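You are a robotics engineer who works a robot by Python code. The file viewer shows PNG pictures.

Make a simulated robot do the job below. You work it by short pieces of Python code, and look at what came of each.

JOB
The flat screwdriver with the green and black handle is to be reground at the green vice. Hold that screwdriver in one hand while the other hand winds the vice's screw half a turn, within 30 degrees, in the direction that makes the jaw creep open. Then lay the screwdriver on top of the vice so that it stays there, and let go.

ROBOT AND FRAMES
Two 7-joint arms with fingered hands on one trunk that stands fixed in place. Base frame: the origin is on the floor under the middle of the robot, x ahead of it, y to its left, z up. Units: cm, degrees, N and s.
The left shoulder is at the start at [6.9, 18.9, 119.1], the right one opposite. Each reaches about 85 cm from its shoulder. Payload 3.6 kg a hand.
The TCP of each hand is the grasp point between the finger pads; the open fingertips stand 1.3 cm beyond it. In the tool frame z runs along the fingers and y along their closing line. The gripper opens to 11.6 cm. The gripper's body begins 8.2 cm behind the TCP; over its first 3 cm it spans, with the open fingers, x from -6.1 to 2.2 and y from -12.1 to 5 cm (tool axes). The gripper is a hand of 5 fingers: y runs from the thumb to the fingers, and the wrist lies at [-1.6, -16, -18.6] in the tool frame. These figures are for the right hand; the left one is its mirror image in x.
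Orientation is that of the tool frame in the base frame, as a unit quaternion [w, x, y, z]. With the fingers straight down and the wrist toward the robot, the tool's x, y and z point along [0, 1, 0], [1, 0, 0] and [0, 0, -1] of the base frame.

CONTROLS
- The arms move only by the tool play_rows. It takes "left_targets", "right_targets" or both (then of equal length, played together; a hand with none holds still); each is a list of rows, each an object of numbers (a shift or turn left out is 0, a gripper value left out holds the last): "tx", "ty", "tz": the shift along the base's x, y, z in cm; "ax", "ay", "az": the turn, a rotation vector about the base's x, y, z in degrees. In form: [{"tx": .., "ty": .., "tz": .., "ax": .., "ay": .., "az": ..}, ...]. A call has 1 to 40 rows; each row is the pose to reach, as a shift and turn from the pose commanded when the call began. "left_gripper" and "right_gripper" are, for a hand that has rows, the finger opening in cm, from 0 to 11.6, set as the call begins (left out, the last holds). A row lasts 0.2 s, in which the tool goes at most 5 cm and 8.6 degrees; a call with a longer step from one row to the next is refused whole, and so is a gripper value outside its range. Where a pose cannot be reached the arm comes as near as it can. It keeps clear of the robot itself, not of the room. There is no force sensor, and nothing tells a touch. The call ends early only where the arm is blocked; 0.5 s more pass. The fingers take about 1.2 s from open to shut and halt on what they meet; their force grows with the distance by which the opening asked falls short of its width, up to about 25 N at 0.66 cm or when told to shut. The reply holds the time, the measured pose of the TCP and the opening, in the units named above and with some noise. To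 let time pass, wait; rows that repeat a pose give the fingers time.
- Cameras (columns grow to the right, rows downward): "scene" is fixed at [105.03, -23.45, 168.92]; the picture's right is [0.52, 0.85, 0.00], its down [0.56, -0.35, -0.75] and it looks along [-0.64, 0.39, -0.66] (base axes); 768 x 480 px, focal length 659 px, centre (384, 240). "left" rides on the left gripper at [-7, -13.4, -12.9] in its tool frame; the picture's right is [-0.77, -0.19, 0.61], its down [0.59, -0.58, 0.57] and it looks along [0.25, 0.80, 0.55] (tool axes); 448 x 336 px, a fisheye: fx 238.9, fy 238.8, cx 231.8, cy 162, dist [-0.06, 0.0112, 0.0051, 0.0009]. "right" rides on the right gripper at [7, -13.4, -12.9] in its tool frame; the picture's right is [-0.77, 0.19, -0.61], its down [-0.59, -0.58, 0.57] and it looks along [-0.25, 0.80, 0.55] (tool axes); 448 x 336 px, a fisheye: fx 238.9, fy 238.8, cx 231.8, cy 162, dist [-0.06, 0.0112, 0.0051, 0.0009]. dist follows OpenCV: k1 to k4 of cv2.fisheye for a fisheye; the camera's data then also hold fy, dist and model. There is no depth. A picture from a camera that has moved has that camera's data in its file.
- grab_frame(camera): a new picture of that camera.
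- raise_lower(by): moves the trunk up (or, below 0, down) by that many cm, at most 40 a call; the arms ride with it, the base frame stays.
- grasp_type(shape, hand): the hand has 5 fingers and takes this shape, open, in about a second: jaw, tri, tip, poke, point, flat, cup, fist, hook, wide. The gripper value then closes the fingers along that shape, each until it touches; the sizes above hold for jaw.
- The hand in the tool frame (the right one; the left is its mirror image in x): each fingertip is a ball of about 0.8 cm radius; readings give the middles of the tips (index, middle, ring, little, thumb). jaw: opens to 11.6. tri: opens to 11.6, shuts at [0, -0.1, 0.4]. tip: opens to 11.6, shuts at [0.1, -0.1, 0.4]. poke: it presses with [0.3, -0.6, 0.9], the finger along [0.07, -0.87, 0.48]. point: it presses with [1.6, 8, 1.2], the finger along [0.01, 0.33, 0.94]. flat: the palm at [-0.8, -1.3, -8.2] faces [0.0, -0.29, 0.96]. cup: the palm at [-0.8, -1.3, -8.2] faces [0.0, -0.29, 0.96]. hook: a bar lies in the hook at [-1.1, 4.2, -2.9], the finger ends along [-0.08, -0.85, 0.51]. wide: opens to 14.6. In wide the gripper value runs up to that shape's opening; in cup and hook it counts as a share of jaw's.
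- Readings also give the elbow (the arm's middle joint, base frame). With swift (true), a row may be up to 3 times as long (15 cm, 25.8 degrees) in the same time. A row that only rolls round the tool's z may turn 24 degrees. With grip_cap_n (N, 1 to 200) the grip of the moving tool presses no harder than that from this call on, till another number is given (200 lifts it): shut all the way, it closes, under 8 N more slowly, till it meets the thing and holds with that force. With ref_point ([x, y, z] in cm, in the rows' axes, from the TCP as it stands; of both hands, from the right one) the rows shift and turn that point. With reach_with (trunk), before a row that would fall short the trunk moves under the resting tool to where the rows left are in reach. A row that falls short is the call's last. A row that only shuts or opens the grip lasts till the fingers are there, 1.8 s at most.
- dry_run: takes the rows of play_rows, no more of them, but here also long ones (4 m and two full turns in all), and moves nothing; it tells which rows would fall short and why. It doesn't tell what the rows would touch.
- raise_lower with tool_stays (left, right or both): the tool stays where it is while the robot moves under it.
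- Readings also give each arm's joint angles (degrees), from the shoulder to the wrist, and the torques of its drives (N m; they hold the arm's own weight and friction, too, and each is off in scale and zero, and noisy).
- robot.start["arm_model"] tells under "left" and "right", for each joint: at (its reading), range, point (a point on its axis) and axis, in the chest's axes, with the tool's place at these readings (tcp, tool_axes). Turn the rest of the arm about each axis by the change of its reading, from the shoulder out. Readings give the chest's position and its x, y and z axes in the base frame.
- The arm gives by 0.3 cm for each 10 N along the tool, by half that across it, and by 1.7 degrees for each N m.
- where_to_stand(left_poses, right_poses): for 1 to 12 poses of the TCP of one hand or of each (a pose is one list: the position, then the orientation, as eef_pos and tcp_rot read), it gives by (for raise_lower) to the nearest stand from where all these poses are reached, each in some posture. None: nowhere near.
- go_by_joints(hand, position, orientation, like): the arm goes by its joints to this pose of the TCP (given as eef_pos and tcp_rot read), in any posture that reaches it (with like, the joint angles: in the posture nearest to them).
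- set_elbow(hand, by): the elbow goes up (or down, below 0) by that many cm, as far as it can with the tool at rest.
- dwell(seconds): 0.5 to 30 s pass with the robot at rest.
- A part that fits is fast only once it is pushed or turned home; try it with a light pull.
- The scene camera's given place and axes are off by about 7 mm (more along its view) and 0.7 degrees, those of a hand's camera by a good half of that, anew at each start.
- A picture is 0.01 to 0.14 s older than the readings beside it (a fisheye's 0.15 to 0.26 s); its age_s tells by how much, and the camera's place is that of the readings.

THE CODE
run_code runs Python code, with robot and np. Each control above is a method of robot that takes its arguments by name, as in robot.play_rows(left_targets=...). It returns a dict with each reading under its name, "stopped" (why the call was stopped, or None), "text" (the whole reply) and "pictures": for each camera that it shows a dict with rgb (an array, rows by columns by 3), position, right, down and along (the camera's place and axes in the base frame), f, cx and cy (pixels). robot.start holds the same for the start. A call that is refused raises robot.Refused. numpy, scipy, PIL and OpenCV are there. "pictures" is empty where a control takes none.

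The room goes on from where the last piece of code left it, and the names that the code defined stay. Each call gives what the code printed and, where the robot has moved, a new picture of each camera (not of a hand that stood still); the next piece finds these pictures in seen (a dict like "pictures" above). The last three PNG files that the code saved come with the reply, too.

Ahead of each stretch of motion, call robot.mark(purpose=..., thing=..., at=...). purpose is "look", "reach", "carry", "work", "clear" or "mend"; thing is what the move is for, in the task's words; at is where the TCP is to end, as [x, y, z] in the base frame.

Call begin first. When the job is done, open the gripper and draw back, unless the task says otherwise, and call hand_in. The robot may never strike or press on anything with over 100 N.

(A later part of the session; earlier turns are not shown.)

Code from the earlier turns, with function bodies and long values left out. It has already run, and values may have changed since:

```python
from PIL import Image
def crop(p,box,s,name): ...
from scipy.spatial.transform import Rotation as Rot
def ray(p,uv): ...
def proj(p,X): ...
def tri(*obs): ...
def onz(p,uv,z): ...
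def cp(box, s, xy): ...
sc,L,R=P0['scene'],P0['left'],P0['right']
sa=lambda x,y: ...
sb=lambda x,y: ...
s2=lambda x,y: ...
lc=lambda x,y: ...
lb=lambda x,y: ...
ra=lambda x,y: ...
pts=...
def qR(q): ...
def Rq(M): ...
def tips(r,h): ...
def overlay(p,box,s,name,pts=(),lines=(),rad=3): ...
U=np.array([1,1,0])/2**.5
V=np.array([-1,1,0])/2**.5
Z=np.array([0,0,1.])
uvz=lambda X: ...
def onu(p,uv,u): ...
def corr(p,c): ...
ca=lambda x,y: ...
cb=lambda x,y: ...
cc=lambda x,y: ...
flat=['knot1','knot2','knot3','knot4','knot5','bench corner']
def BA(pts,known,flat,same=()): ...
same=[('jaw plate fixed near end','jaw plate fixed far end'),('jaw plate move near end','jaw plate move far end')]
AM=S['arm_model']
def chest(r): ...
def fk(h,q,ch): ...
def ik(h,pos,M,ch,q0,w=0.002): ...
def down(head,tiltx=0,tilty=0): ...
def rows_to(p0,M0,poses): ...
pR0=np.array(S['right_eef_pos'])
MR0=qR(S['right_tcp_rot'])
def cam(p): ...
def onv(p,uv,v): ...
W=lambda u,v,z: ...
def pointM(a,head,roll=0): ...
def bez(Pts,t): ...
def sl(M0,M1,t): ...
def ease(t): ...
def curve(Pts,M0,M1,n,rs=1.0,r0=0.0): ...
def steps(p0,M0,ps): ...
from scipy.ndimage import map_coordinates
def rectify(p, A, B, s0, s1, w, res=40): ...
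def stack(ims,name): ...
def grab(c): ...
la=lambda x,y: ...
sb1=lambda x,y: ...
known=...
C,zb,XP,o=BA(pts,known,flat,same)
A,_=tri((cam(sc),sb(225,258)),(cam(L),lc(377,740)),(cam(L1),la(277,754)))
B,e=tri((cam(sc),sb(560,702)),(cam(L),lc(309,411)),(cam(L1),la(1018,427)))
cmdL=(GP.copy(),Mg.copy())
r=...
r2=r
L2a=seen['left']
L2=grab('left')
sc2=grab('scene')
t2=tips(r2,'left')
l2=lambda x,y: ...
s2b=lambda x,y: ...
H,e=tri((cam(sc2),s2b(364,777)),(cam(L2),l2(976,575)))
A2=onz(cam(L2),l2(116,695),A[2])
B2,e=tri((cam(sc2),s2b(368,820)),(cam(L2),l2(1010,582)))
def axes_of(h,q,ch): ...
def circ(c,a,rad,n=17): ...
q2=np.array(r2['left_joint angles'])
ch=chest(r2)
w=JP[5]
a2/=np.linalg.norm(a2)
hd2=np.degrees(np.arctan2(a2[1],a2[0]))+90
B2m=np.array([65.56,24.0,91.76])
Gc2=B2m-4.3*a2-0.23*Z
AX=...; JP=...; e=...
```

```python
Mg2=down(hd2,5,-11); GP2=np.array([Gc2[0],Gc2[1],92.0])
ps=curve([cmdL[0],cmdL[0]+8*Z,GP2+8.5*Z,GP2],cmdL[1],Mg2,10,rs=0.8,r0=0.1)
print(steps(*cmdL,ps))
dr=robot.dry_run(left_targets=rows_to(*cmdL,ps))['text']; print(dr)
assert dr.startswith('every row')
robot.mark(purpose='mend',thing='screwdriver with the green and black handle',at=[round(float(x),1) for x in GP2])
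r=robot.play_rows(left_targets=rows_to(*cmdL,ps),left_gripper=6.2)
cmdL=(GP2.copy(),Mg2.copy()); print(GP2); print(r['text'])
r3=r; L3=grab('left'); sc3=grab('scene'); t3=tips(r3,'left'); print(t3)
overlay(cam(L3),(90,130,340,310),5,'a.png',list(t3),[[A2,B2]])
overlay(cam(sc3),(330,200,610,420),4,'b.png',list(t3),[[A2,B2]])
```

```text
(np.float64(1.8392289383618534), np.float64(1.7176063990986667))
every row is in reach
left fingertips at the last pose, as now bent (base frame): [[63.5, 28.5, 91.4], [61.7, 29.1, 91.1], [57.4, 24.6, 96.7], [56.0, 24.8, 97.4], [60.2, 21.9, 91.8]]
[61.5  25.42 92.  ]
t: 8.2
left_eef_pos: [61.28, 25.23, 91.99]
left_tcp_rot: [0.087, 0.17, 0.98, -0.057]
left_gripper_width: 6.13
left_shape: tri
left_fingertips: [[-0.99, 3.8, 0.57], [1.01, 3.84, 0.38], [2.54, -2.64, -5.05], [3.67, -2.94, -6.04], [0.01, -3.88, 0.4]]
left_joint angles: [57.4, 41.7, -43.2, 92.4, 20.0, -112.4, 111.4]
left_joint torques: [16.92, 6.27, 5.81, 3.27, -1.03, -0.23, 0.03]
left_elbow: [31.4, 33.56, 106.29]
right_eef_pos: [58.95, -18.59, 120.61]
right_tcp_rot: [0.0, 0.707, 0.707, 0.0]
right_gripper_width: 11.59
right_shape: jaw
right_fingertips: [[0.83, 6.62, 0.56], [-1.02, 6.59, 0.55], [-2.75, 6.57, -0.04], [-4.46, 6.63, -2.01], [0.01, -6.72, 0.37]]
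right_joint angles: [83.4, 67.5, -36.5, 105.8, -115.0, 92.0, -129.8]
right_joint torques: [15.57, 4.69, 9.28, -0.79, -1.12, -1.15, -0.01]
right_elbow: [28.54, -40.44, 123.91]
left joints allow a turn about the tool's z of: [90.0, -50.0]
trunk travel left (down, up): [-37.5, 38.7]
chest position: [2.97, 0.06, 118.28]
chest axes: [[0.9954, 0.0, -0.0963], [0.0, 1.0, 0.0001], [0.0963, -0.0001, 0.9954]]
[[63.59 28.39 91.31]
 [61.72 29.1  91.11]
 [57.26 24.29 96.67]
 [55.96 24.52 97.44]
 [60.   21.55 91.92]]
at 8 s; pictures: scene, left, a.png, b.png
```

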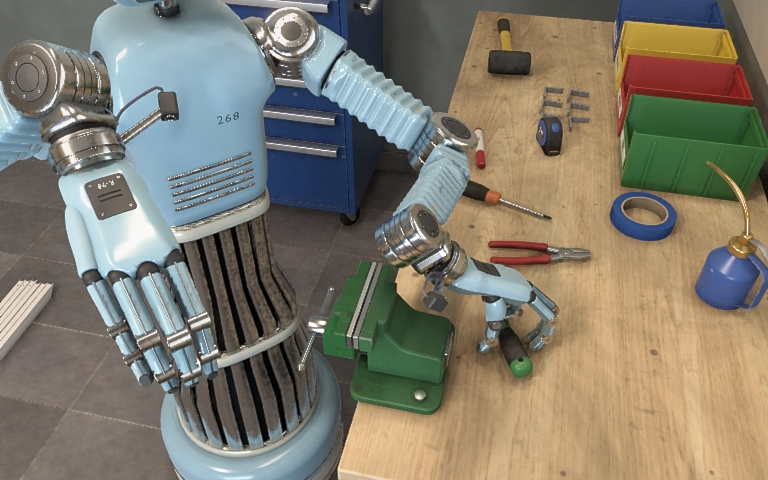

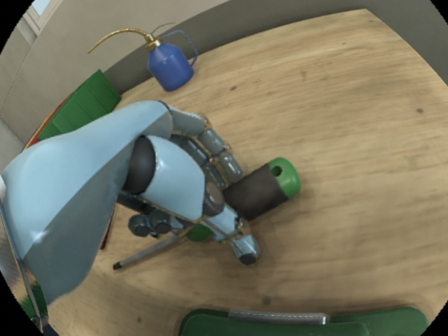

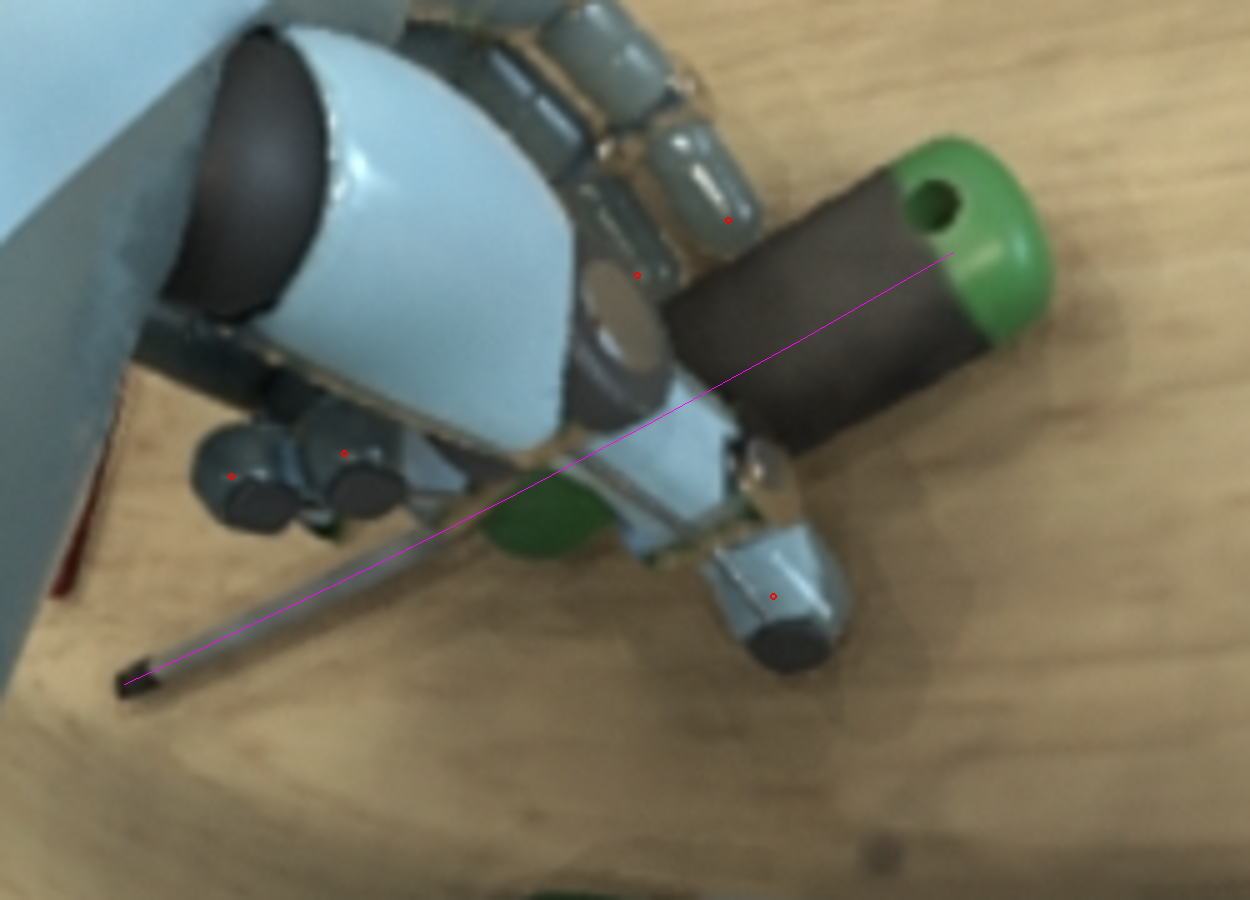

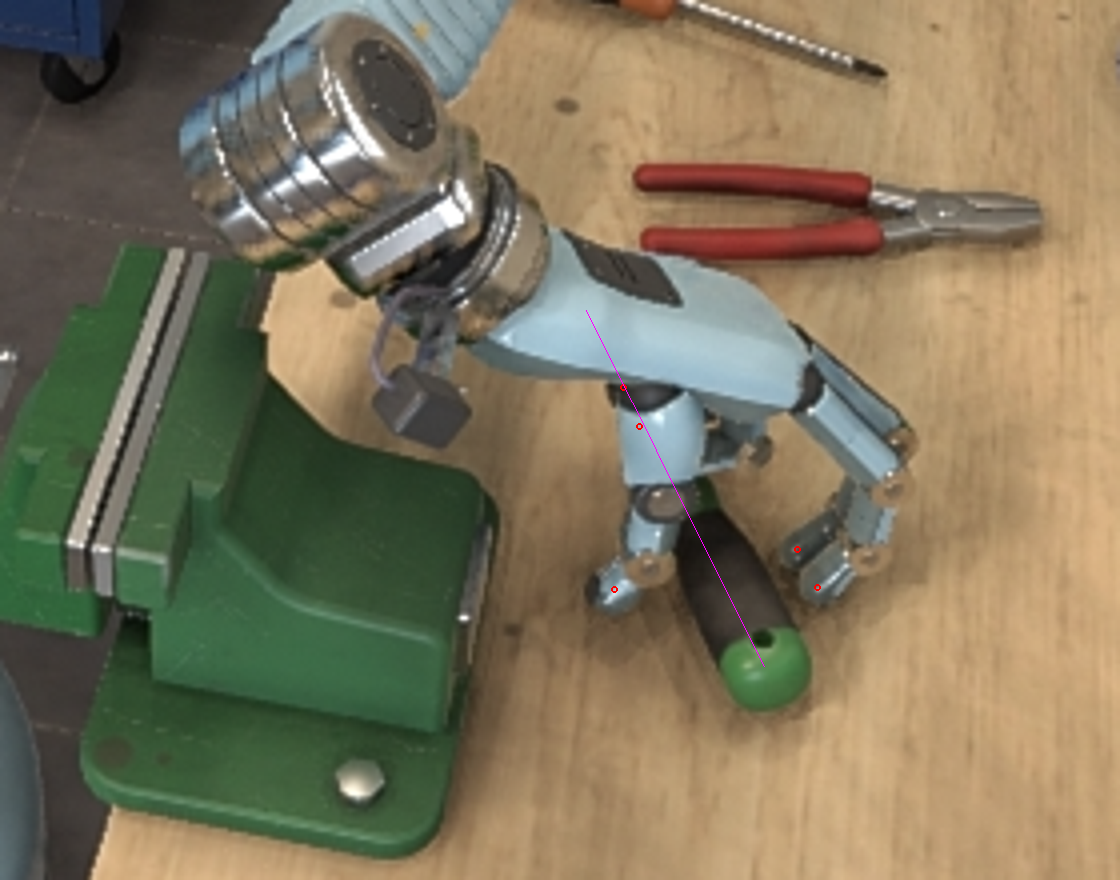

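```python
robot.mark(purpose='reach',thing='screwdriver with the green and black handle',at=[round(float(x),1) for x in GP2])
r=robot.play_rows(left_targets=[dict(tx=0)],left_gripper=0)
print(r['text'])
r4=r; L4=grab('left'); sc4=grab('scene'); t4=tips(r4,'left'); print(t4)
overlay(cam(L4),(90,130,340,310),5,'a.png',list(t4),[[A2,B2]])
overlay(cam(sc4),(440,270,590,400),7,'b.png',list(t4),[[A2,B2]])
```

```text
t: 10.1
left_eef_pos: [61.25, 25.22, 91.95]
left_tcp_rot: [0.087, 0.17, 0.98, -0.057]
left_gripper_width: 2.65
left_shape: tri
left_fingertips: [[-1.02, 2.18, 0.47], [0.99, 2.32, 0.43], [2.48, -2.85, -5.73], [3.72, -2.83, -6.56], [0.02, -1.97, 0.32]]
left_joint angles: [57.3, 41.8, -43.2, 92.6, 20.0, -112.4, 111.4]
left_joint torques: [16.46, 6.09, 5.68, 2.59, -1.14, -0.18, 0.07]
left_elbow: [31.33, 33.74, 106.25]
right_eef_pos: [58.94, -18.6, 120.61]
right_tcp_rot: [0.0, 0.707, 0.707, 0.0]
right_gripper_width: 11.59
right_shape: jaw
right_fingertips: [[0.83, 6.62, 0.56], [-1.02, 6.59, 0.55], [-2.75, 6.57, -0.04], [-4.46, 6.63, -2.01], [0.01, -6.72, 0.37]]
right_joint angles: [83.4, 67.5, -36.5, 105.8, -115.0, 92.0, -129.8]
right_joint torques: [15.81, 4.53, 9.7, -0.6, -1.09, -1.15, -0.01]
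right_elbow: [28.54, -40.44, 123.91]
left joints allow a turn about the tool's z of: [90.0, -50.0]
trunk travel left (down, up): [-37.5, 38.7]
chest position: [2.97, 0.06, 118.28]
chest axes: [[0.9954, -0.0001, -0.0963], [0.0001, 1.0, 0.0001], [0.0963, -0.0001, 0.9954]]
[[63.01 26.86 91.5 ]
 [61.19 27.65 91.15]
 [57.11 24.16 97.32]
 [55.84 24.7  97.89]
 [60.6  23.34 91.79]]
at 10 s; pictures: scene, left, a.png, b.png
```

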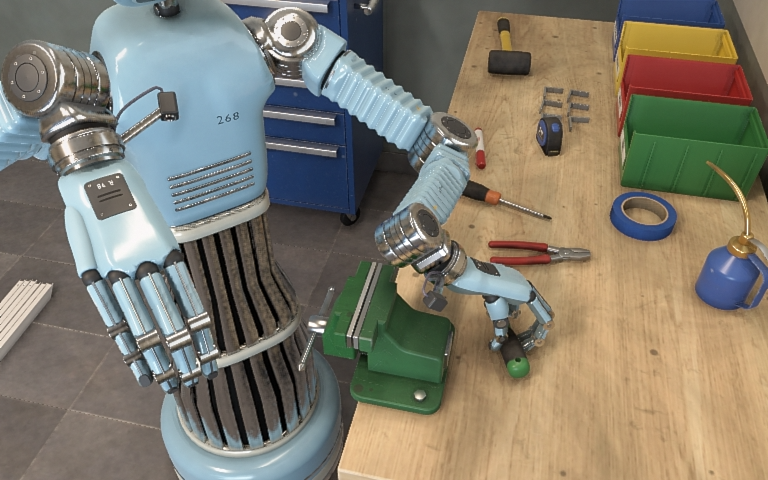

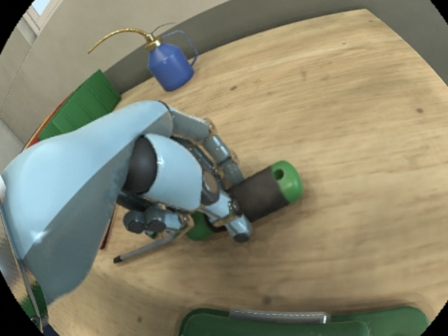

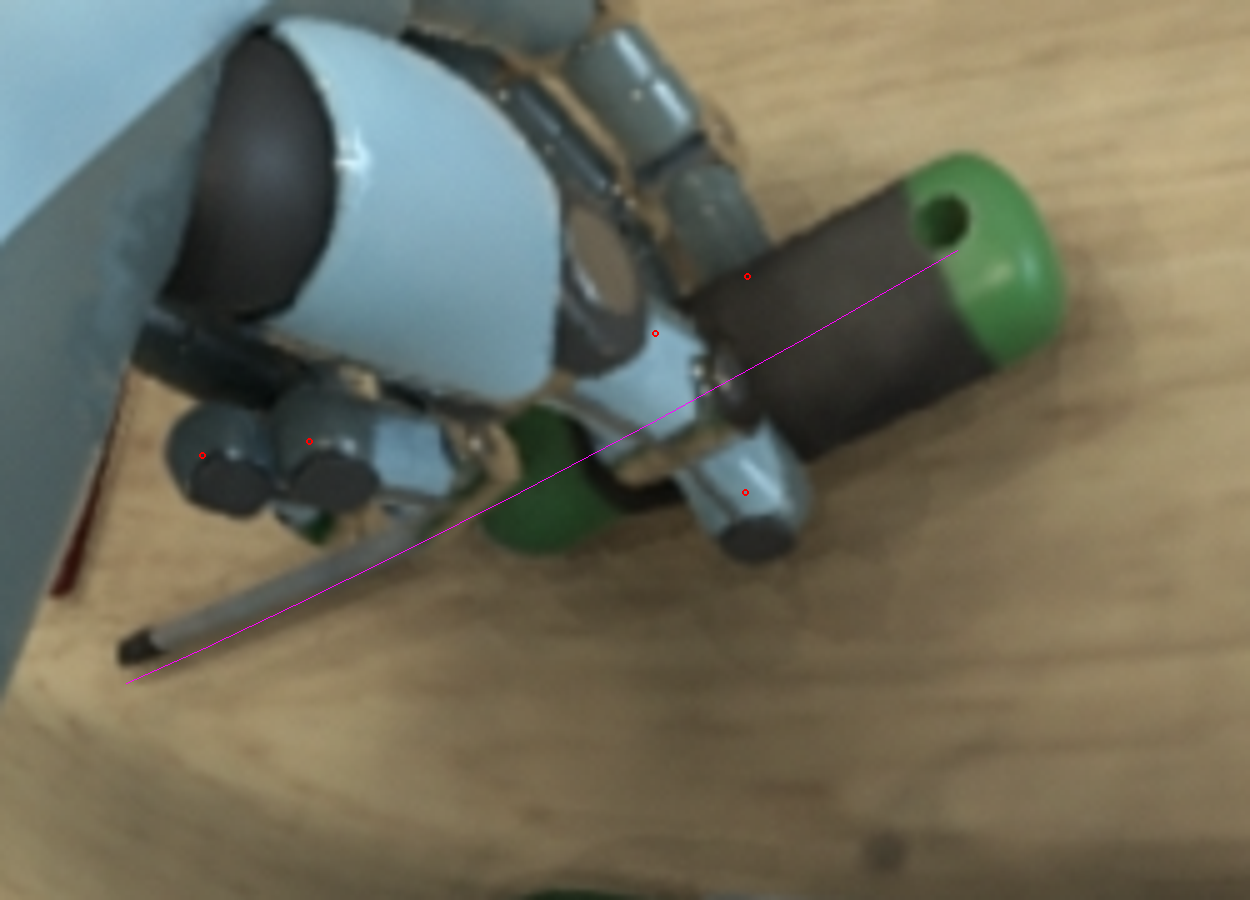

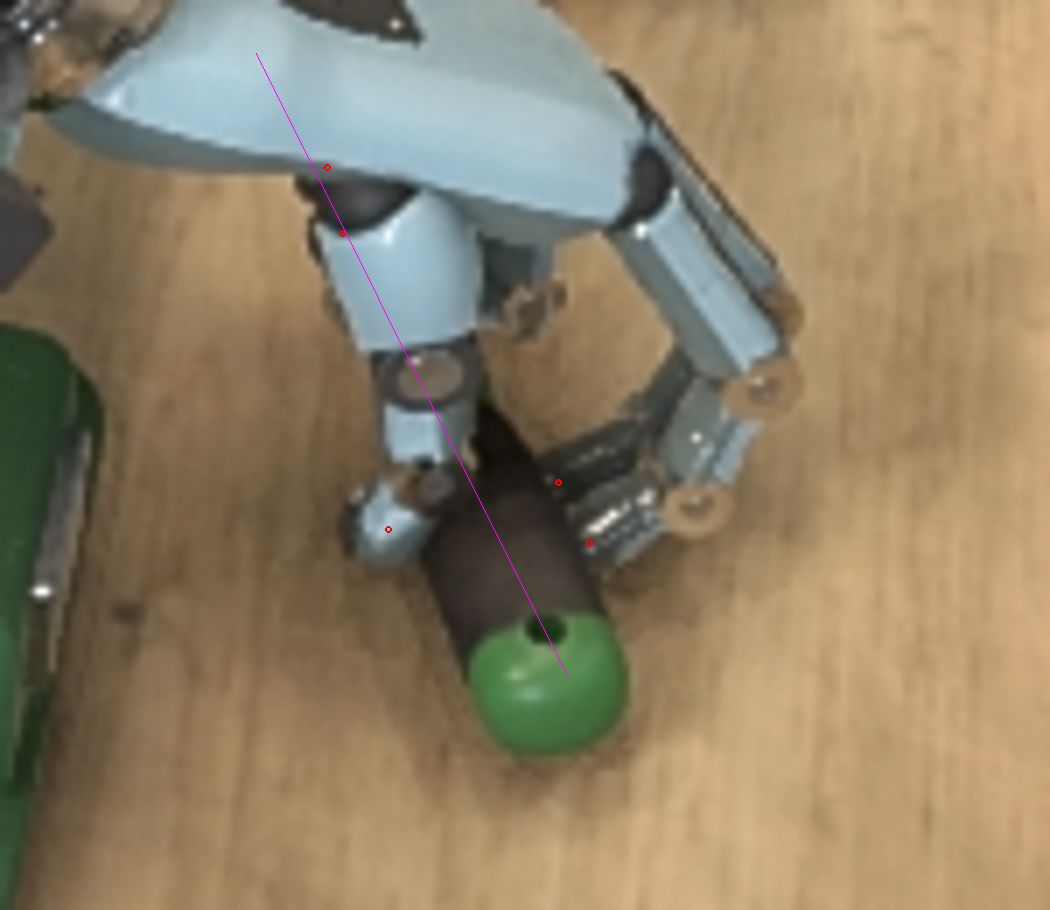

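```python
l4=lambda x,y:cp((90,130),5,(x,y)); s4=lambda x,y:cp((440,270),7,(x,y))
B4,e=tri((cam(sc4),s4(549,678)),(cam(L4),l4(975,260))); print(B4,e)
def on_sphere(p,uv,c,rad,near):
    o,d=ray(p,uv); b=d@(c-o); disc=b*b-((c-o)@(c-o)-rad**2)
    cs=[o+d*(b+s*np.sqrt(max(disc,0))) for s in (1,-1)]; return min(cs,key=lambda X:np.linalg.norm(X-near))
A4=on_sphere(cam(L4),l4(119,655),B4,19.9,A2); print(A4, onz(cam(L4),l4(119,655),90.7))
stack([rectify(cam(sc4),A4,B4,-1,24,3,50),rectify(cam(L4),A4,B4,-1,24,3,50)],'a.png')
a4=(B4-A4); hsd=np.degrees(np.arctan2(a4[1],a4[0])); print(hsd)
Mh=Rot.from_euler('z',-45-hsd,degrees=True).as_matrix()@Mg2
HOLD=W(45.5,-31.5,111)
ps=curve([cmdL[0],cmdL[0]+13*Z,HOLD+5*U+1*Z,HOLD],cmdL[1],Mh,12,r0=0.15)
print(steps(*cmdL,ps),HOLD)
PLc=W(40.8,-31.5,104.6)
print(robot.dry_run(left_targets=rows_to(*cmdL,ps+[(PLc+2*Z,Mh),(PLc,Mh),(PLc+8*Z,Mh)]))['text'])
q=np.array(r4['left_joint angles'])
for p,M in ps[1::2]+[(PLc,Mh)]:
    q,e=ik('left',p,M,ch,q); print(q.round(0),round(e,2),fk('left',q,ch)[2][[3,5]].ravel().round(0),(p+M@[-7,-13.4,-12.9]).round(0))
```

```text
[65.51 23.5  91.98] [0.03 0.03]
[47.18 31.18 90.89] [47.01 31.4  90.7 ]
-22.712883061032862
(np.float64(3.3515194919348974), np.float64(2.875414392656776)) [ 54.45   9.9  111.  ]
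every row is in reach
left fingertips at the last pose, as now bent (base frame): [[53.2, 7.5, 112.2], [51.9, 8.8, 111.8], [46.8, 7.3, 117.9], [45.8, 8.2, 118.6], [49.7, 5.1, 112.5]]
[  65.   46.  -49.   94.   29. -114.  115.] 0.0 [ 33.  35. 111.  52.  13. 115.] [ 61.  12. 111.]
[  77.   52.  -58.   98.   43. -114.  119.] 0.0 [ 34.  35. 117.  50.  12. 121.] [ 60.  10. 117.]
[  88.   54.  -64.  102.   53. -114.  122.] 0.0 [ 34.  34. 122.  48.   9. 126.] [ 57.   6. 122.]
[  96.   52.  -67.  106.   60. -114.  124.] 0.0 [ 35.  33. 126.  45.   6. 129.] [ 54.   2. 125.]
[ 100.   51.  -68.  109.   64. -114.  125.] 0.0 [ 35.  31. 127.  42.   3. 130.] [ 51.  -1. 126.]
[ 100.   50.  -68.  111.   64. -114.  126.] 0.0 [ 35.  31. 127.  41.   3. 130.] [ 49.  -2. 126.]
[  98.   44.  -75.  117.   63. -114.  140.] 0.0 [ 36.  28. 125.  38.  -1. 124.] [ 46.  -5. 120.]
at 10 s; pictures: scene, a.png
```

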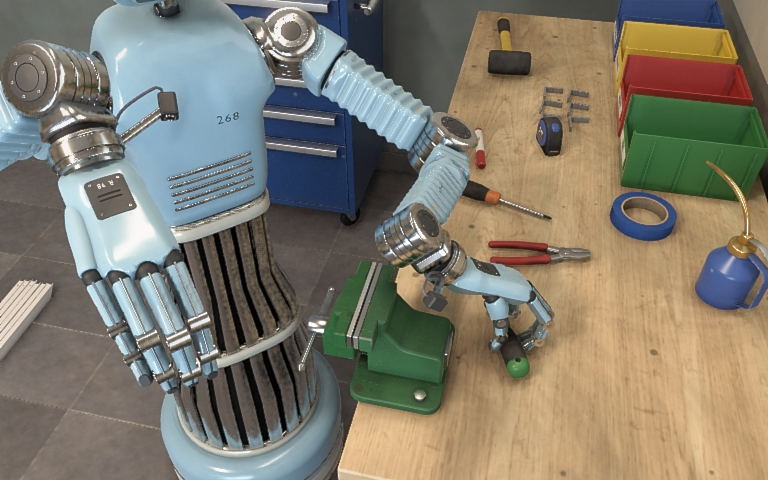

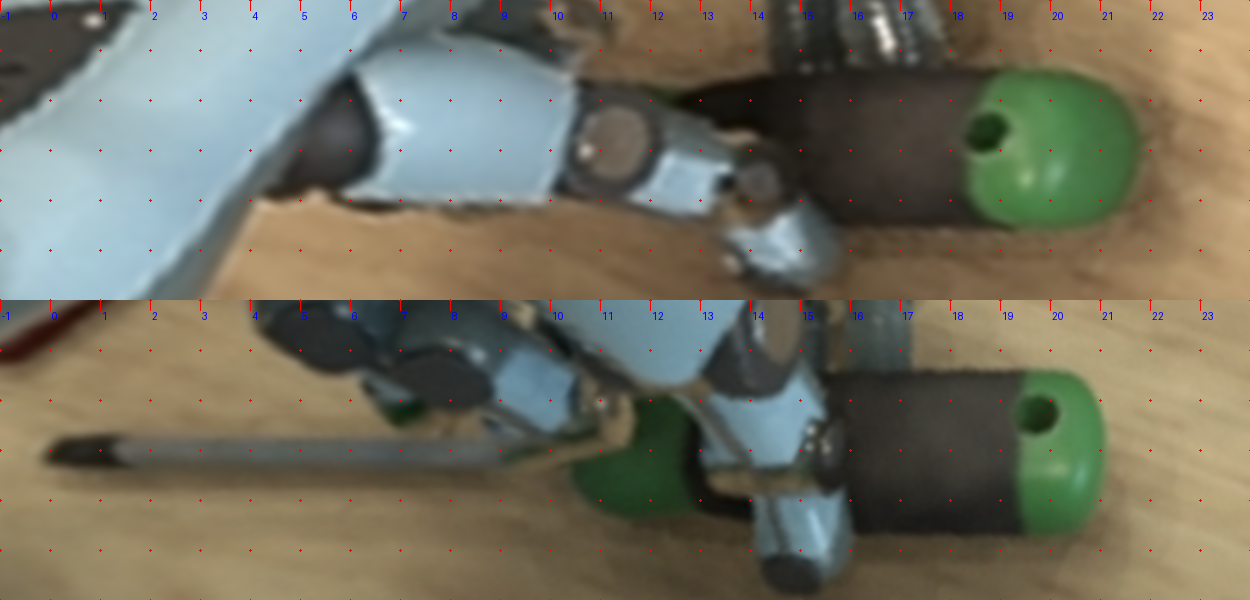

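```python
robot.mark(purpose='carry',thing='screwdriver with the green and black handle',at=[round(float(x),1) for x in HOLD])
r=robot.play_rows(left_targets=rows_to(*cmdL,ps))
cmdL=(HOLD.copy(),Mh.copy()); print(r['text'])
r5=r; L5=grab('left'); sc5=grab('scene'); t5=tips(r5,'left')
def pose(r,h): return np.array(r[h+'_eef_pos']),qR(r[h+'_tcp_rot'])
p4,M4=pose(r4,'left'); At,Bt=M4.T@(A4-p4),M4.T@(B4-p4); print(At,Bt)
p5,M5=pose(r5,'left'); A5,B5=p5+M5@At,p5+M5@Bt
overlay(cam(L5),(90,130,400,336),4,'a.png',list(t5)+[XP[k] for k in XP if 'jaw' in k],[[A5,B5]])
overlay(cam(sc5),(280,170,500,420),4,'b.png',list(t5),[[A5,B5]])
```

```text
t: 13.2
left_eef_pos: [54.36, 9.9, 110.9]
left_tcp_rot: [0.074, 0.355, 0.929, -0.072]
left_gripper_width: 2.64
left_shape: tri
left_fingertips: [[-0.92, 2.26, 0.39], [1.04, 2.21, 0.42], [2.58, -2.53, -6.51], [3.75, -2.67, -7.19], [-0.09, -2.01, 0.44]]
left_joint angles: [105.6, 51.9, -75.2, 111.8, 68.3, -109.2, 128.7]
left_joint torques: [15.78, 5.0, 6.52, -1.72, -1.05, -0.65, 0.01]
left_elbow: [34.17, 30.8, 130.13]
right_eef_pos: [58.91, -18.58, 120.49]
right_tcp_rot: [0.0, 0.707, 0.707, -0.001]
right_gripper_width: 11.59
right_shape: jaw
right_fingertips: [[0.83, 6.62, 0.56], [-1.02, 6.59, 0.55], [-2.75, 6.57, -0.04], [-4.46, 6.63, -2.01], [0.01, -6.72, 0.37]]
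right_joint angles: [83.8, 67.8, -37.1, 105.8, -114.7, 91.6, -129.7]
right_joint torques: [16.93, 4.03, 10.01, -0.6, -1.06, -1.04, -0.09]
right_elbow: [28.98, -40.48, 123.95]
left joints allow a turn about the tool's z of: [80.0, -70.0]
trunk travel left (down, up): [-37.5, 38.7]
chest position: [3.0, 0.05, 118.23]
chest axes: [[0.9953, 0.0001, -0.0968], [0.0, 1.0, 0.0002], [0.0968, -0.0002, 0.9953]]
[15.17  0.83 -1.93] [-4.51 -0.15  0.86]
at 13 s; pictures: scene, left, a.png, b.png
```

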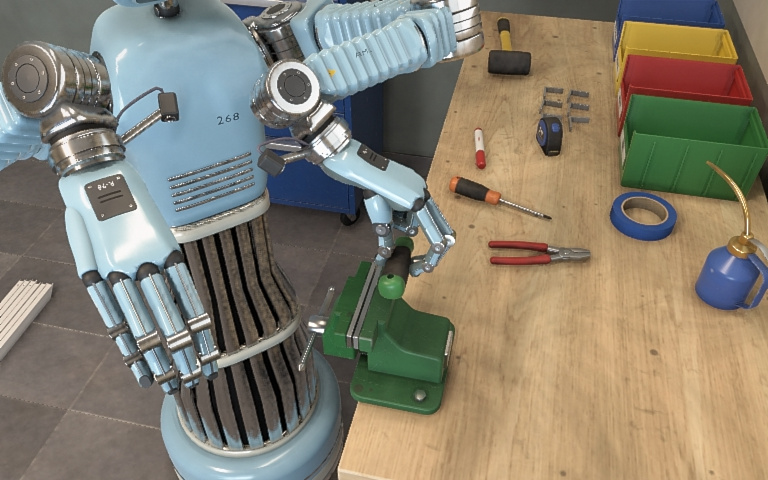

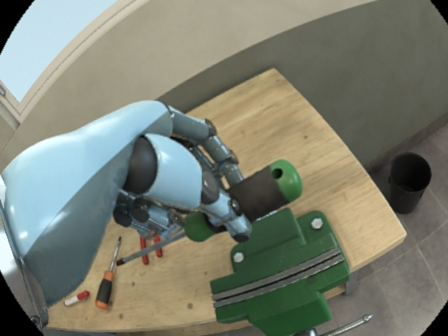

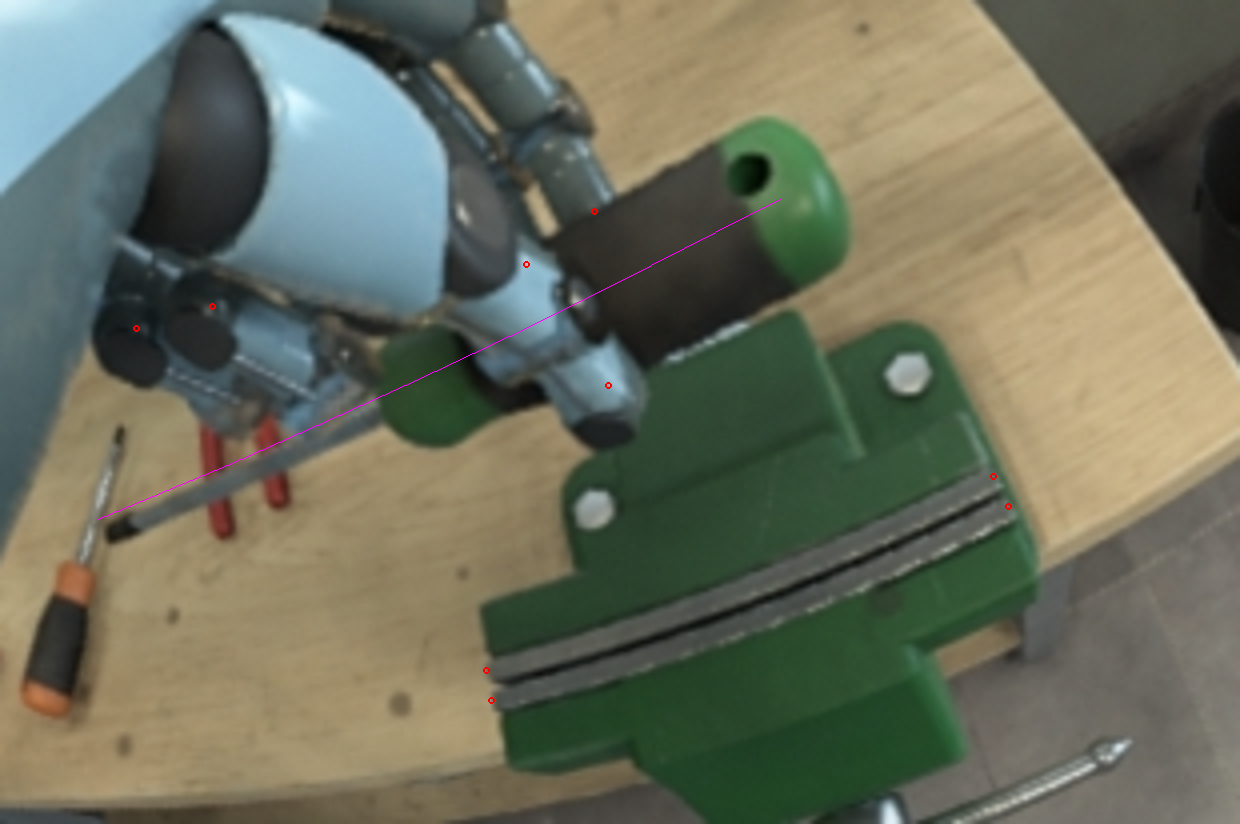

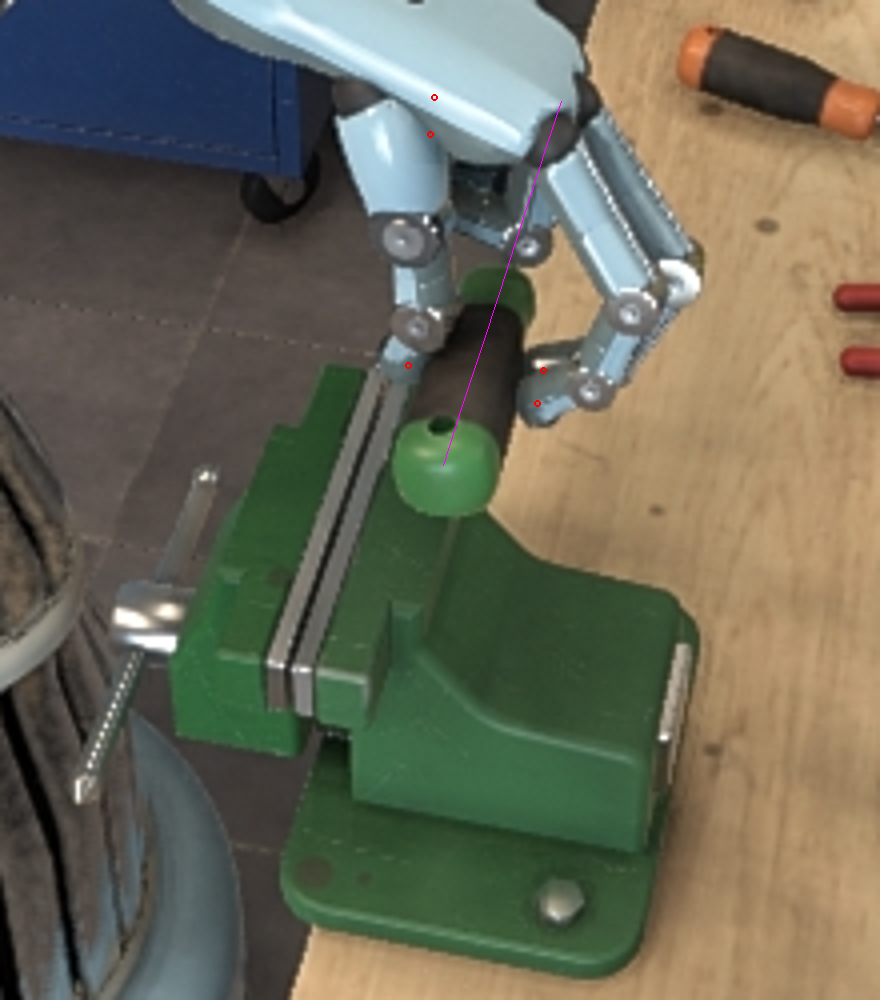

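```python
robot.mark(purpose='reach',thing="vice's screw (tommy bar)",at=[36.0,-2.0,96.0])
r=robot.grasp_type(shape='point',hand='right'); print(r['text'])
r6=r; R6=grab('right'); sc6=grab('scene'); L6=grab('left'); t6=tips(r6,'right')
overlay(cam(sc6),(30,160,290,430),4,'a.png',list(t6))
overlay(cam(R6),(0,0,448,336),2,'b.png',list(t6))
```

```text
t: 14.8
left_eef_pos: [54.34, 9.92, 110.93]
left_tcp_rot: [0.074, 0.355, 0.929, -0.072]
left_gripper_width: 2.63
left_shape: tri
left_fingertips: [[-0.92, 2.26, 0.39], [1.04, 2.21, 0.42], [2.58, -2.53, -6.51], [3.75, -2.67, -7.19], [-0.09, -2.01, 0.44]]
left_joint angles: [105.6, 51.9, -75.1, 111.8, 68.3, -109.2, 128.6]
left_joint torques: [15.66, 4.32, 6.44, -1.49, -1.14, -0.57, 0.09]
left_elbow: [34.17, 30.8, 130.13]
right_eef_pos: [58.87, -18.58, 120.54]
right_tcp_rot: [0.0, 0.707, 0.707, -0.001]
right_gripper_width: 0.0
right_shape: point
right_fingertips: [[1.62, 7.92, 0.25], [-1.08, -2.79, -5.2], [-2.5, -3.09, -5.58], [-3.7, -3.11, -6.06], [2.06, 3.25, -3.8]]
right_joint angles: [83.9, 67.7, -37.1, 105.8, -114.7, 91.7, -129.6]
right_joint torques: [15.6, 4.4, 9.36, -0.23, -1.1, -1.16, -0.08]
right_elbow: [28.98, -40.48, 123.95]
trunk travel left (down, up): [-37.5, 38.7]
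chest position: [2.98, 0.06, 118.23]
chest axes: [[0.9953, 0.0, -0.0966], [0.0, 1.0, 0.0001], [0.0966, -0.0001, 0.9953]]
at 15 s; pictures: scene, right, a.png, b.png
```

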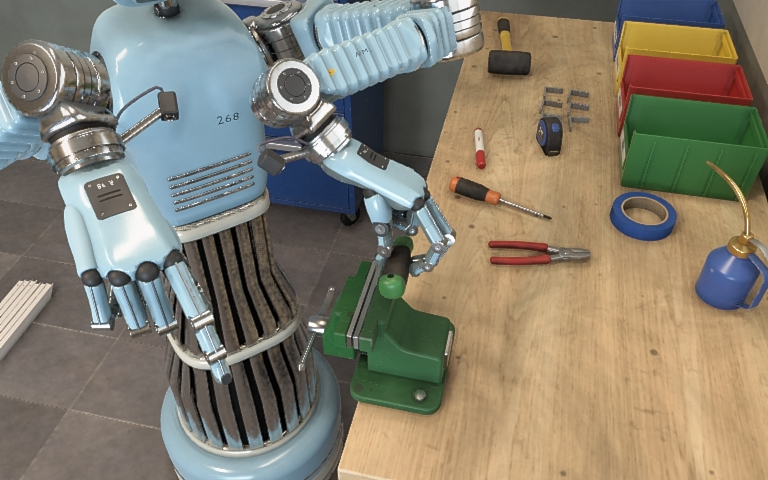

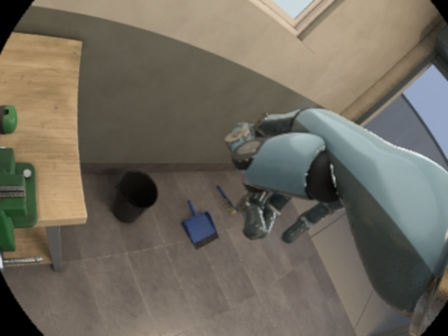

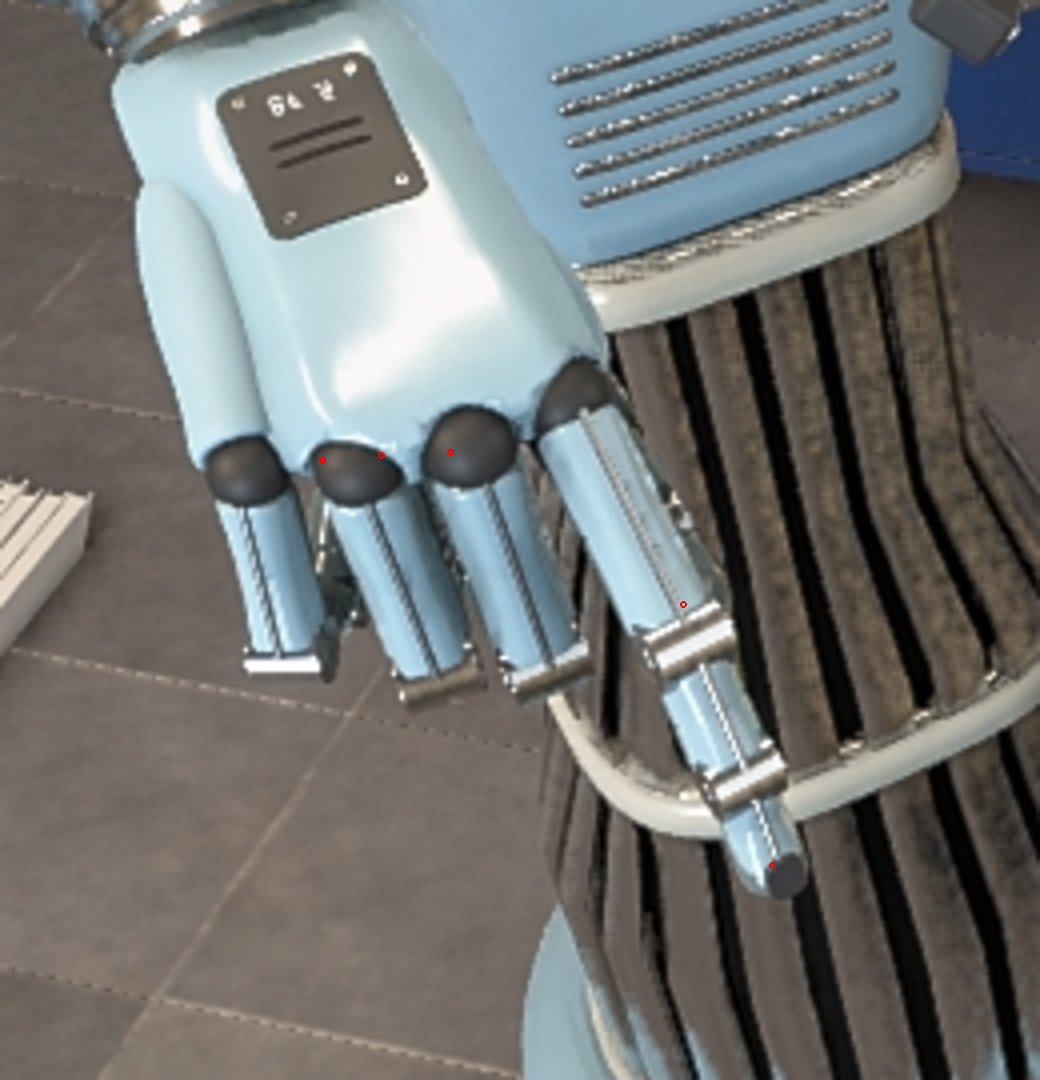

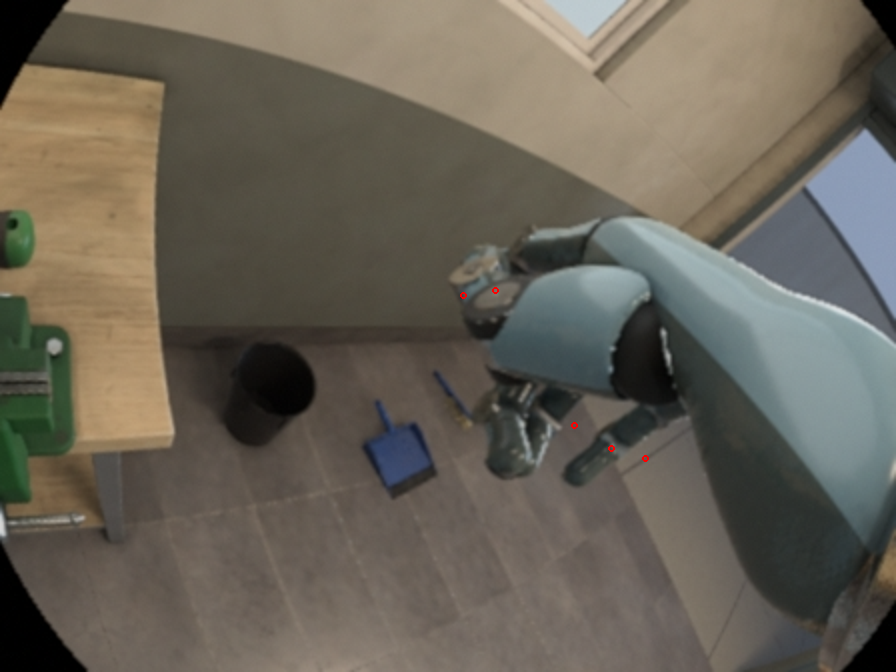

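```python
l5=lambda x,y:cp((90,130),4,(x,y))
pts['bolt near'].append((L5,l5(908,373))); pts['bar near end'].append((L5,l5(1109,753)))
pts['bolt far']=[(L5,l5(594,509)),(L,lb(264,791))]
pts['knot1'].append((L5,l5(400,704))); pts['knot2'].append((L5,l5(462,573))); pts['knot5'].append((L5,l5(862,28)))
pts['knot3'].append((L3,cp((90,130),5,(883,853))))
pts['jaw plate fixed near end'].append((L5,l5(998,481))); pts['jaw plate move near end'].append((L5,l5(1011,513)))
pts['jaw plate fixed far end'].append((L5,l5(491,671))); pts['jaw plate move far end'].append((L5,l5(496,702)))
pts['bar near end'][0]=(sc,sa(106,634)); pts['bar near end'][1]=(R,ra(232,838))
C,zb,XP,o=BA(pts,known,flat,same+[('bolt near','bolt far')]); print(C,zb)
for k,X in XP.items(): print(k,uvz(X),[np.round(proj(cam(p),X)-uv,1) for p,uv in pts[k]])
ub=uvz(XP['bar near end'])[0]
for nm,xy in dict(near=(106,634),far=(257,247),hub=(185,420)).items(): print(nm,uvz(onu(cam(sc),sa(*xy),ub)))
def plane_img(p,O,e1,e2,r1,r2,res=50):
    s=np.arange(*r1,1/res); t=np.arange(*r2,1/res)
    Pp=O+s[None,:,None]*e1+t[:,None,None]*e2; uv=proj(p,Pp.reshape(-1,3))
    return np.stack([map_coordinates(p['rgb'][...,c].astype(float),[uv[:,1],uv[:,0]],order=3,mode='nearest') for c in range(3)],-1).reshape(len(t),len(s),3)
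toim=lambda a:Image.fromarray(np.clip(a,0,255).astype(np.uint8))
zj=XP['jaw plate fixed near end'][2]
stack([toim(plane_img(cam(p),W(0,0,zj),-V,-U,(21,41),(-45.5,-36.5))) for p in (L6,sc6)],'a.png')
```

```text
[[-0.31  0.18  0.08 -0.58  0.29  0.36]
 [-0.11  0.14  1.01 -0.29  0.19  0.01]
 [ 0.02 -0.08  0.25  0.06  0.11  0.01]] 90.06891004267473
bench corner [ 41.8  -49.82  90.06] [array([-0.1, -0.2]), array([-0.7, -0.4]), array([0., 0.])]
bolt near [ 50.06 -37.62  92.25] [array([-0. , -0.3]), array([0. , 0.8]), array([0.1, 0.1]), array([ 0.4, -0.4])]
jaw plate fixed near end [ 41.24 -37.97 102.46] [array([-0.4,  0.3]), array([0.5, 0.1]), array([-0.,  0.]), array([-0.4, -0.4])]
jaw plate move near end [ 40.3  -37.98 102.44] [array([-1.,  0.]), array([-0.1,  0.4]), array([-0.2, -0. ]), array([-0. , -0.5])]
jaw plate fixed far end [ 41.28 -23.87 102.46] [array([0.1, 0.2]), array([-0.1, -0.3]), array([-0.3,  0.2])]
jaw plate move far end [ 40.35 -23.85 102.44] [array([0. , 0.2]), array([-0. , -0.1]), array([-0.2,  0.1])]
fixed top near corner [ 43.44 -37.79 102.38] [array([ 0.1, -0. ]), array([0.1, 0. ]), array([0.1, 0. ])]
bar near end [ 33.34 -38.54  94.64] [array([-0.3,  0.1]), array([ 0.2, -0.3]), array([-0.3,  0.1])]
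sd tip [ 61.15 -11.17  90.67] [array([-0.,  0.]), array([-0., -0.]), array([-0., -0.])]
sd hole [ 71.56 -28.03  93.24] [array([ 0.2, -0.3]), array([-0.1,  0. ]), array([0.2, 0.2])]
plier pivot [69.18 -2.73 91.12] [array([ 0.4, -0.2]), array([1. , 0.1])]
plier end [56.94 -7.06 90.84] [array([ 0.2, -0.1]), array([0.3, 0. ])]
knot1 [ 44.72 -12.59  90.07] [array([-0.1, -0.1]), array([-0.1,  0.2]), array([ 0.3, -0.1])]
knot2 [ 50.22 -16.78  90.07] [array([-0.1, -0.3]), array([-0.2,  0.1]), array([ 0.4, -0. ])]
knot3 [ 54.24 -28.51  90.07] [array([0.4, 0.6]), array([-0.1, -0.4]), array([-0.3,  0.2])]
knot4 [ 82.67 -20.86  90.08] [array([ 0., -0.]), array([-0.1,  0.3]), array([0.2, 0.1])]
knot5 [ 70.02 -43.82  90.07] [array([ 0.1, -0.1]), array([0. , 0.3]), array([ 0.3, -0.1])]
bolt far [ 50.03 -24.22  92.25] [array([0. , 0.1]), array([-0.1, -0. ])]
near [ 33.34 -38.44  94.52]
far [ 33.34 -23.51  94.88]
hub [ 33.34 -30.95  95.11]
at 15 s; pictures: a.png
```

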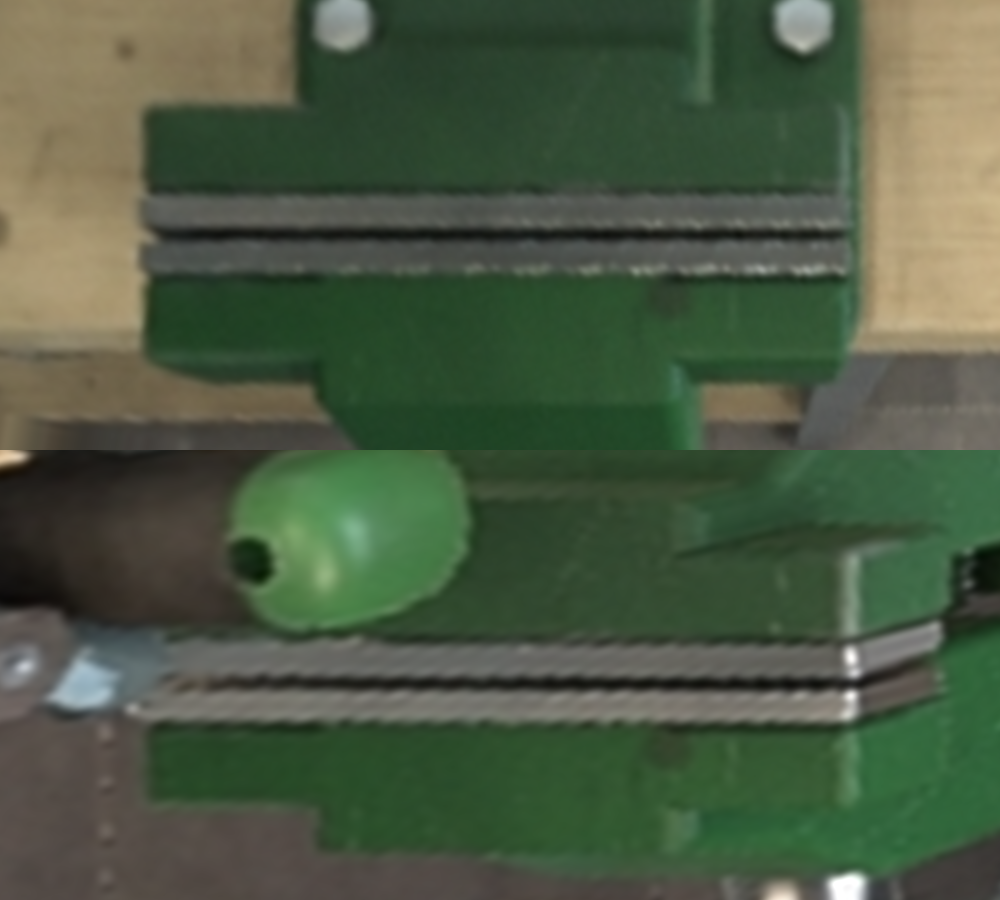

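```python
HUB=W(33.34,-30.95,94.75); TH0=-1.4; TIPC=np.array([1.62,7.92,0.25]); dT=np.array([.01,.33,.94]); dT/=np.linalg.norm(dT)
rad=lambda t:np.cos(np.radians(t))*V-np.sin(np.radians(t))*Z
tan=lambda t:-np.sin(np.radians(t))*V-np.cos(np.radians(t))*Z
def cross_pt(th,M,gap=1.15,rr=5.6):
    d=M@dT; n=np.cross(d,rad(th)); n/=np.linalg.norm(n); c=abs(n@tan(th))
    return HUB+rr*rad(th)-gap/c*tan(th)
def tcp_for(X,M,depth=1.4): return X+depth*(M@dT)-M@TIPC
cmdR=(pR0.copy(),MR0.copy()); q0=np.array(r6['right_joint angles']); ch=chest(r6)
def plan(a,head,roll,n=16):
    M=pointM(a,head,roll); d=M@dT
    Xe=cross_pt(TH0,M,gap=2.1)+1.4*d; Xs=cmdR[0]+cmdR[1]@TIPC
    tp=curve([Xs,Xs+[-2,0,-17],Xe-17*d-3*V-3*Z,Xe-7*d,Xe],cmdR[1],M,n,rs=0.92)
    return M,[(X-Mi@TIPC,Mi) for X,Mi in tp]
for a,head,roll in [(20,55,0),(15,55,10),(20,58,8),(12,55,0)]:
    M,ps=plan(a,head,roll); sw=[(tcp_for(cross_pt(t,M),M),M) for t in range(0,181,30)]
    q=q0.copy(); Q=[]
    for p,Mi in ps+sw:
        q,e=ik('right',p,Mi,ch,q); Q.append(np.r_[q,e])
    Q=np.array(Q); print(a,head,roll,steps(*cmdR,ps),'\n min',Q.min(0).round(0),'\n max',Q.max(0).round(0),'q6',Q[:,5].round(0),'q7',Q[:,6].round(0))
    print(robot.dry_run(right_targets=rows_to(*cmdR,ps+sw))['text'].split('\n')[0])
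M,ps=plan(20,55,0)
for p,Mi in ps: print(uvz(p+Mi@TIPC),uvz(p+Mi@[-1,2,-2.4]),uvz(p+Mi@[-5,1,-3.5]),(p+Mi@[7,-13.4,-12.9]).round(0))
```

```text
20 55 0 (np.float64(4.814380140916034), np.float64(6.582984331685964)) 
 min [ -17.   46.  -51.   93. -159.  -36. -171.    0.] 
 max [  79.   87.   -0.  143. -116.   87. -114.    2.] q6 [ 87.  80.  72.  61.  51.  56.  38.  30.  17.  12.   2.  -5. -12. -17. -16. -15. -17. -22. -28. -33. -36. -36. -34.] q7 [-129. -127. -124. -120. -114. -138. -148. -170. -171. -171. -171. -171. -170. -169. -169. -169. -169. -169. -168. -165. -161. -158. -156.]
right hand would fall short: row 6, 7, 8, 9, 10, 11, 12 (row 6: joint 4 at its end (1 is at the shoulder); short by 1.3 cm and 1.0 degrees; another posture of the arm reaches the last pose; with reach_with the robot looks for a place from which the rows are in reach)
15 55 10 (np.float64(5.001752202903248), np.float64(6.4606838278009935)) 
 min [ -20.   39.  -49.   91. -158.  -39. -171.    0.] 
 max [  79.   86.   -0.  143. -116.   87. -110.    2.] q6 [ 87.  80.  72.  62.  52.  56.  38.  30.  18.   9.  -1.  -9. -16. -21. -20. -20. -22. -27. -32. -37. -39. -39. -36.] q7 [-128. -126. -123. -117. -110. -136. -148. -171. -171. -171. -171. -170. -169. -167. -168. -168. -168. -168. -165. -162. -159. -156. -154.]
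right hand would fall short: row 6, 7, 8, 9, 10, 11, 12, 13 (row 6: joint 4 at its end (1 is at the shoulder); short by 2.4 cm and 3.0 degrees; another posture of the arm reaches the last pose; with reach_with the robot looks for a place from which the rows are in reach)
20 58 8 (np.float64(4.799491700438477), np.float64(6.39275720971451)) 
 min [ -17.   46.  -54.   94. -154.  -36. -171.    0.] 
 max [  79.   87.   -0.  143. -115.   87. -114.    2.] q6 [ 87.  81.  72.  62.  51.  56.  39.  31.  20.  14.   4.  -5. -12. -17. -16. -15. -17. -22. -28. -33. -36. -36. -34.] q7 [-129. -127. -124. -120. -114. -135. -144. -165. -171. -171. -171. -171. -169. -168. -168. -169. -169. -168. -166. -162. -159. -156. -154.]
right hand would fall short: row 6, 7, 8, 9, 10, 11, 12 (row 6: joint 4 at its end (1 is at the shoulder); short by 0.9 cm and 1.0 degrees; another posture of the arm reaches the last pose; with reach_with the robot looks for a place from which the rows are in reach)
12 55 0 (np.float64(4.998863497331371), np.float64(7.057200547112657)) 
 min [ -20.   39.  -50.   83. -163.  -47. -171.    0.] 
 max [  78.   86.   -0.  143. -116.   87. -112.    1.] q6 [ 87.  80.  70.  60.  50.  51.  36.  25.  12.  -1. -10. -18. -25. -29. -28. -28. -29. -34. -40. -45. -47. -47. -45.] q7 [-129. -126. -123. -118. -112. -139. -154. -171. -171. -171. -171. -170. -168. -167. -167. -167. -167. -167. -166. -163. -160. -157. -156.]
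right hand would fall short: row 6, 7, 8, 9, 10, 11 (row 6: joint 4 at its end (1 is at the shoulder); short by 1.8 cm and 2.0 degrees; another posture of the arm reaches the last pose; with reach_with the robot looks for a place from which the rows are in reach)
[ 35.05 -58.94 118.47] [ 28.87 -56.76 120.93] [ 25.37 -58.97 121.95] [ 45. -12. 131.]
[ 34.51 -58.12 115.9 ] [ 28.16 -56.16 118.09] [ 24.71 -58.51 119.  ] [ 43. -13. 128.]
[ 33.57 -56.49 113.01] [ 27.02 -54.84 114.83] [ 23.66 -57.35 115.61] [ 41. -14. 124.]
[ 32.24 -53.93 110.08] [ 25.51 -52.67 111.48] [ 22.26 -55.36 112.1 ] [ 37. -15. 120.]
[ 30.67 -50.52 107.35] [ 23.79 -49.7  108.26] [ 20.7  -52.6  108.73] [ 33. -16. 115.]
[ 29.1  -46.48 104.97] [ 22.12 -46.17 105.36] [ 19.23 -49.29 105.68] [ 29. -16. 111.]
[ 27.78 -42.18 103.01] [ 20.79 -42.41 102.86] [ 18.14 -45.74 103.05] [ 25. -16. 107.]
[ 26.98 -37.99 101.47] [ 20.06 -38.78 100.79] [ 17.67 -42.32 100.86] [ 22. -16. 104.]
[ 26.82 -34.25 100.3 ] [ 20.06 -35.61  99.11] [ 17.95 -39.33  99.1 ] [ 20. -15. 101.]
[ 27.32 -31.17  99.42] [ 20.8  -33.09  97.76] [ 19.   -36.96  97.69] [ 19. -14.  98.]
[ 28.38 -28.85  98.74] [ 22.16 -31.29  96.67] [ 20.66 -35.29  96.56] [ 19. -14.  95.]
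[ 29.79 -27.25  98.19] [ 23.91 -30.16  95.76] [ 22.7  -34.25  95.65] [ 20. -13.  93.]
[ 31.32 -26.24  97.71] [ 25.79 -29.55  95.  ] [ 24.83 -33.7   94.9 ] [ 22. -12.  91.]
[ 32.73 -25.65  97.28] [ 27.47 -29.23  94.38] [ 26.71 -33.43  94.31] [ 23. -11.  89.]
[ 33.87 -25.33  96.92] [ 28.61 -28.91  94.02] [ 27.84 -33.11  93.94] [ 24. -10.  89.]
[ 34.63 -25.16  96.65] [ 29.37 -28.75  93.75] [ 28.61 -32.95  93.67] [ 24. -10.  88.]
at 15 s; pictures: scene
```

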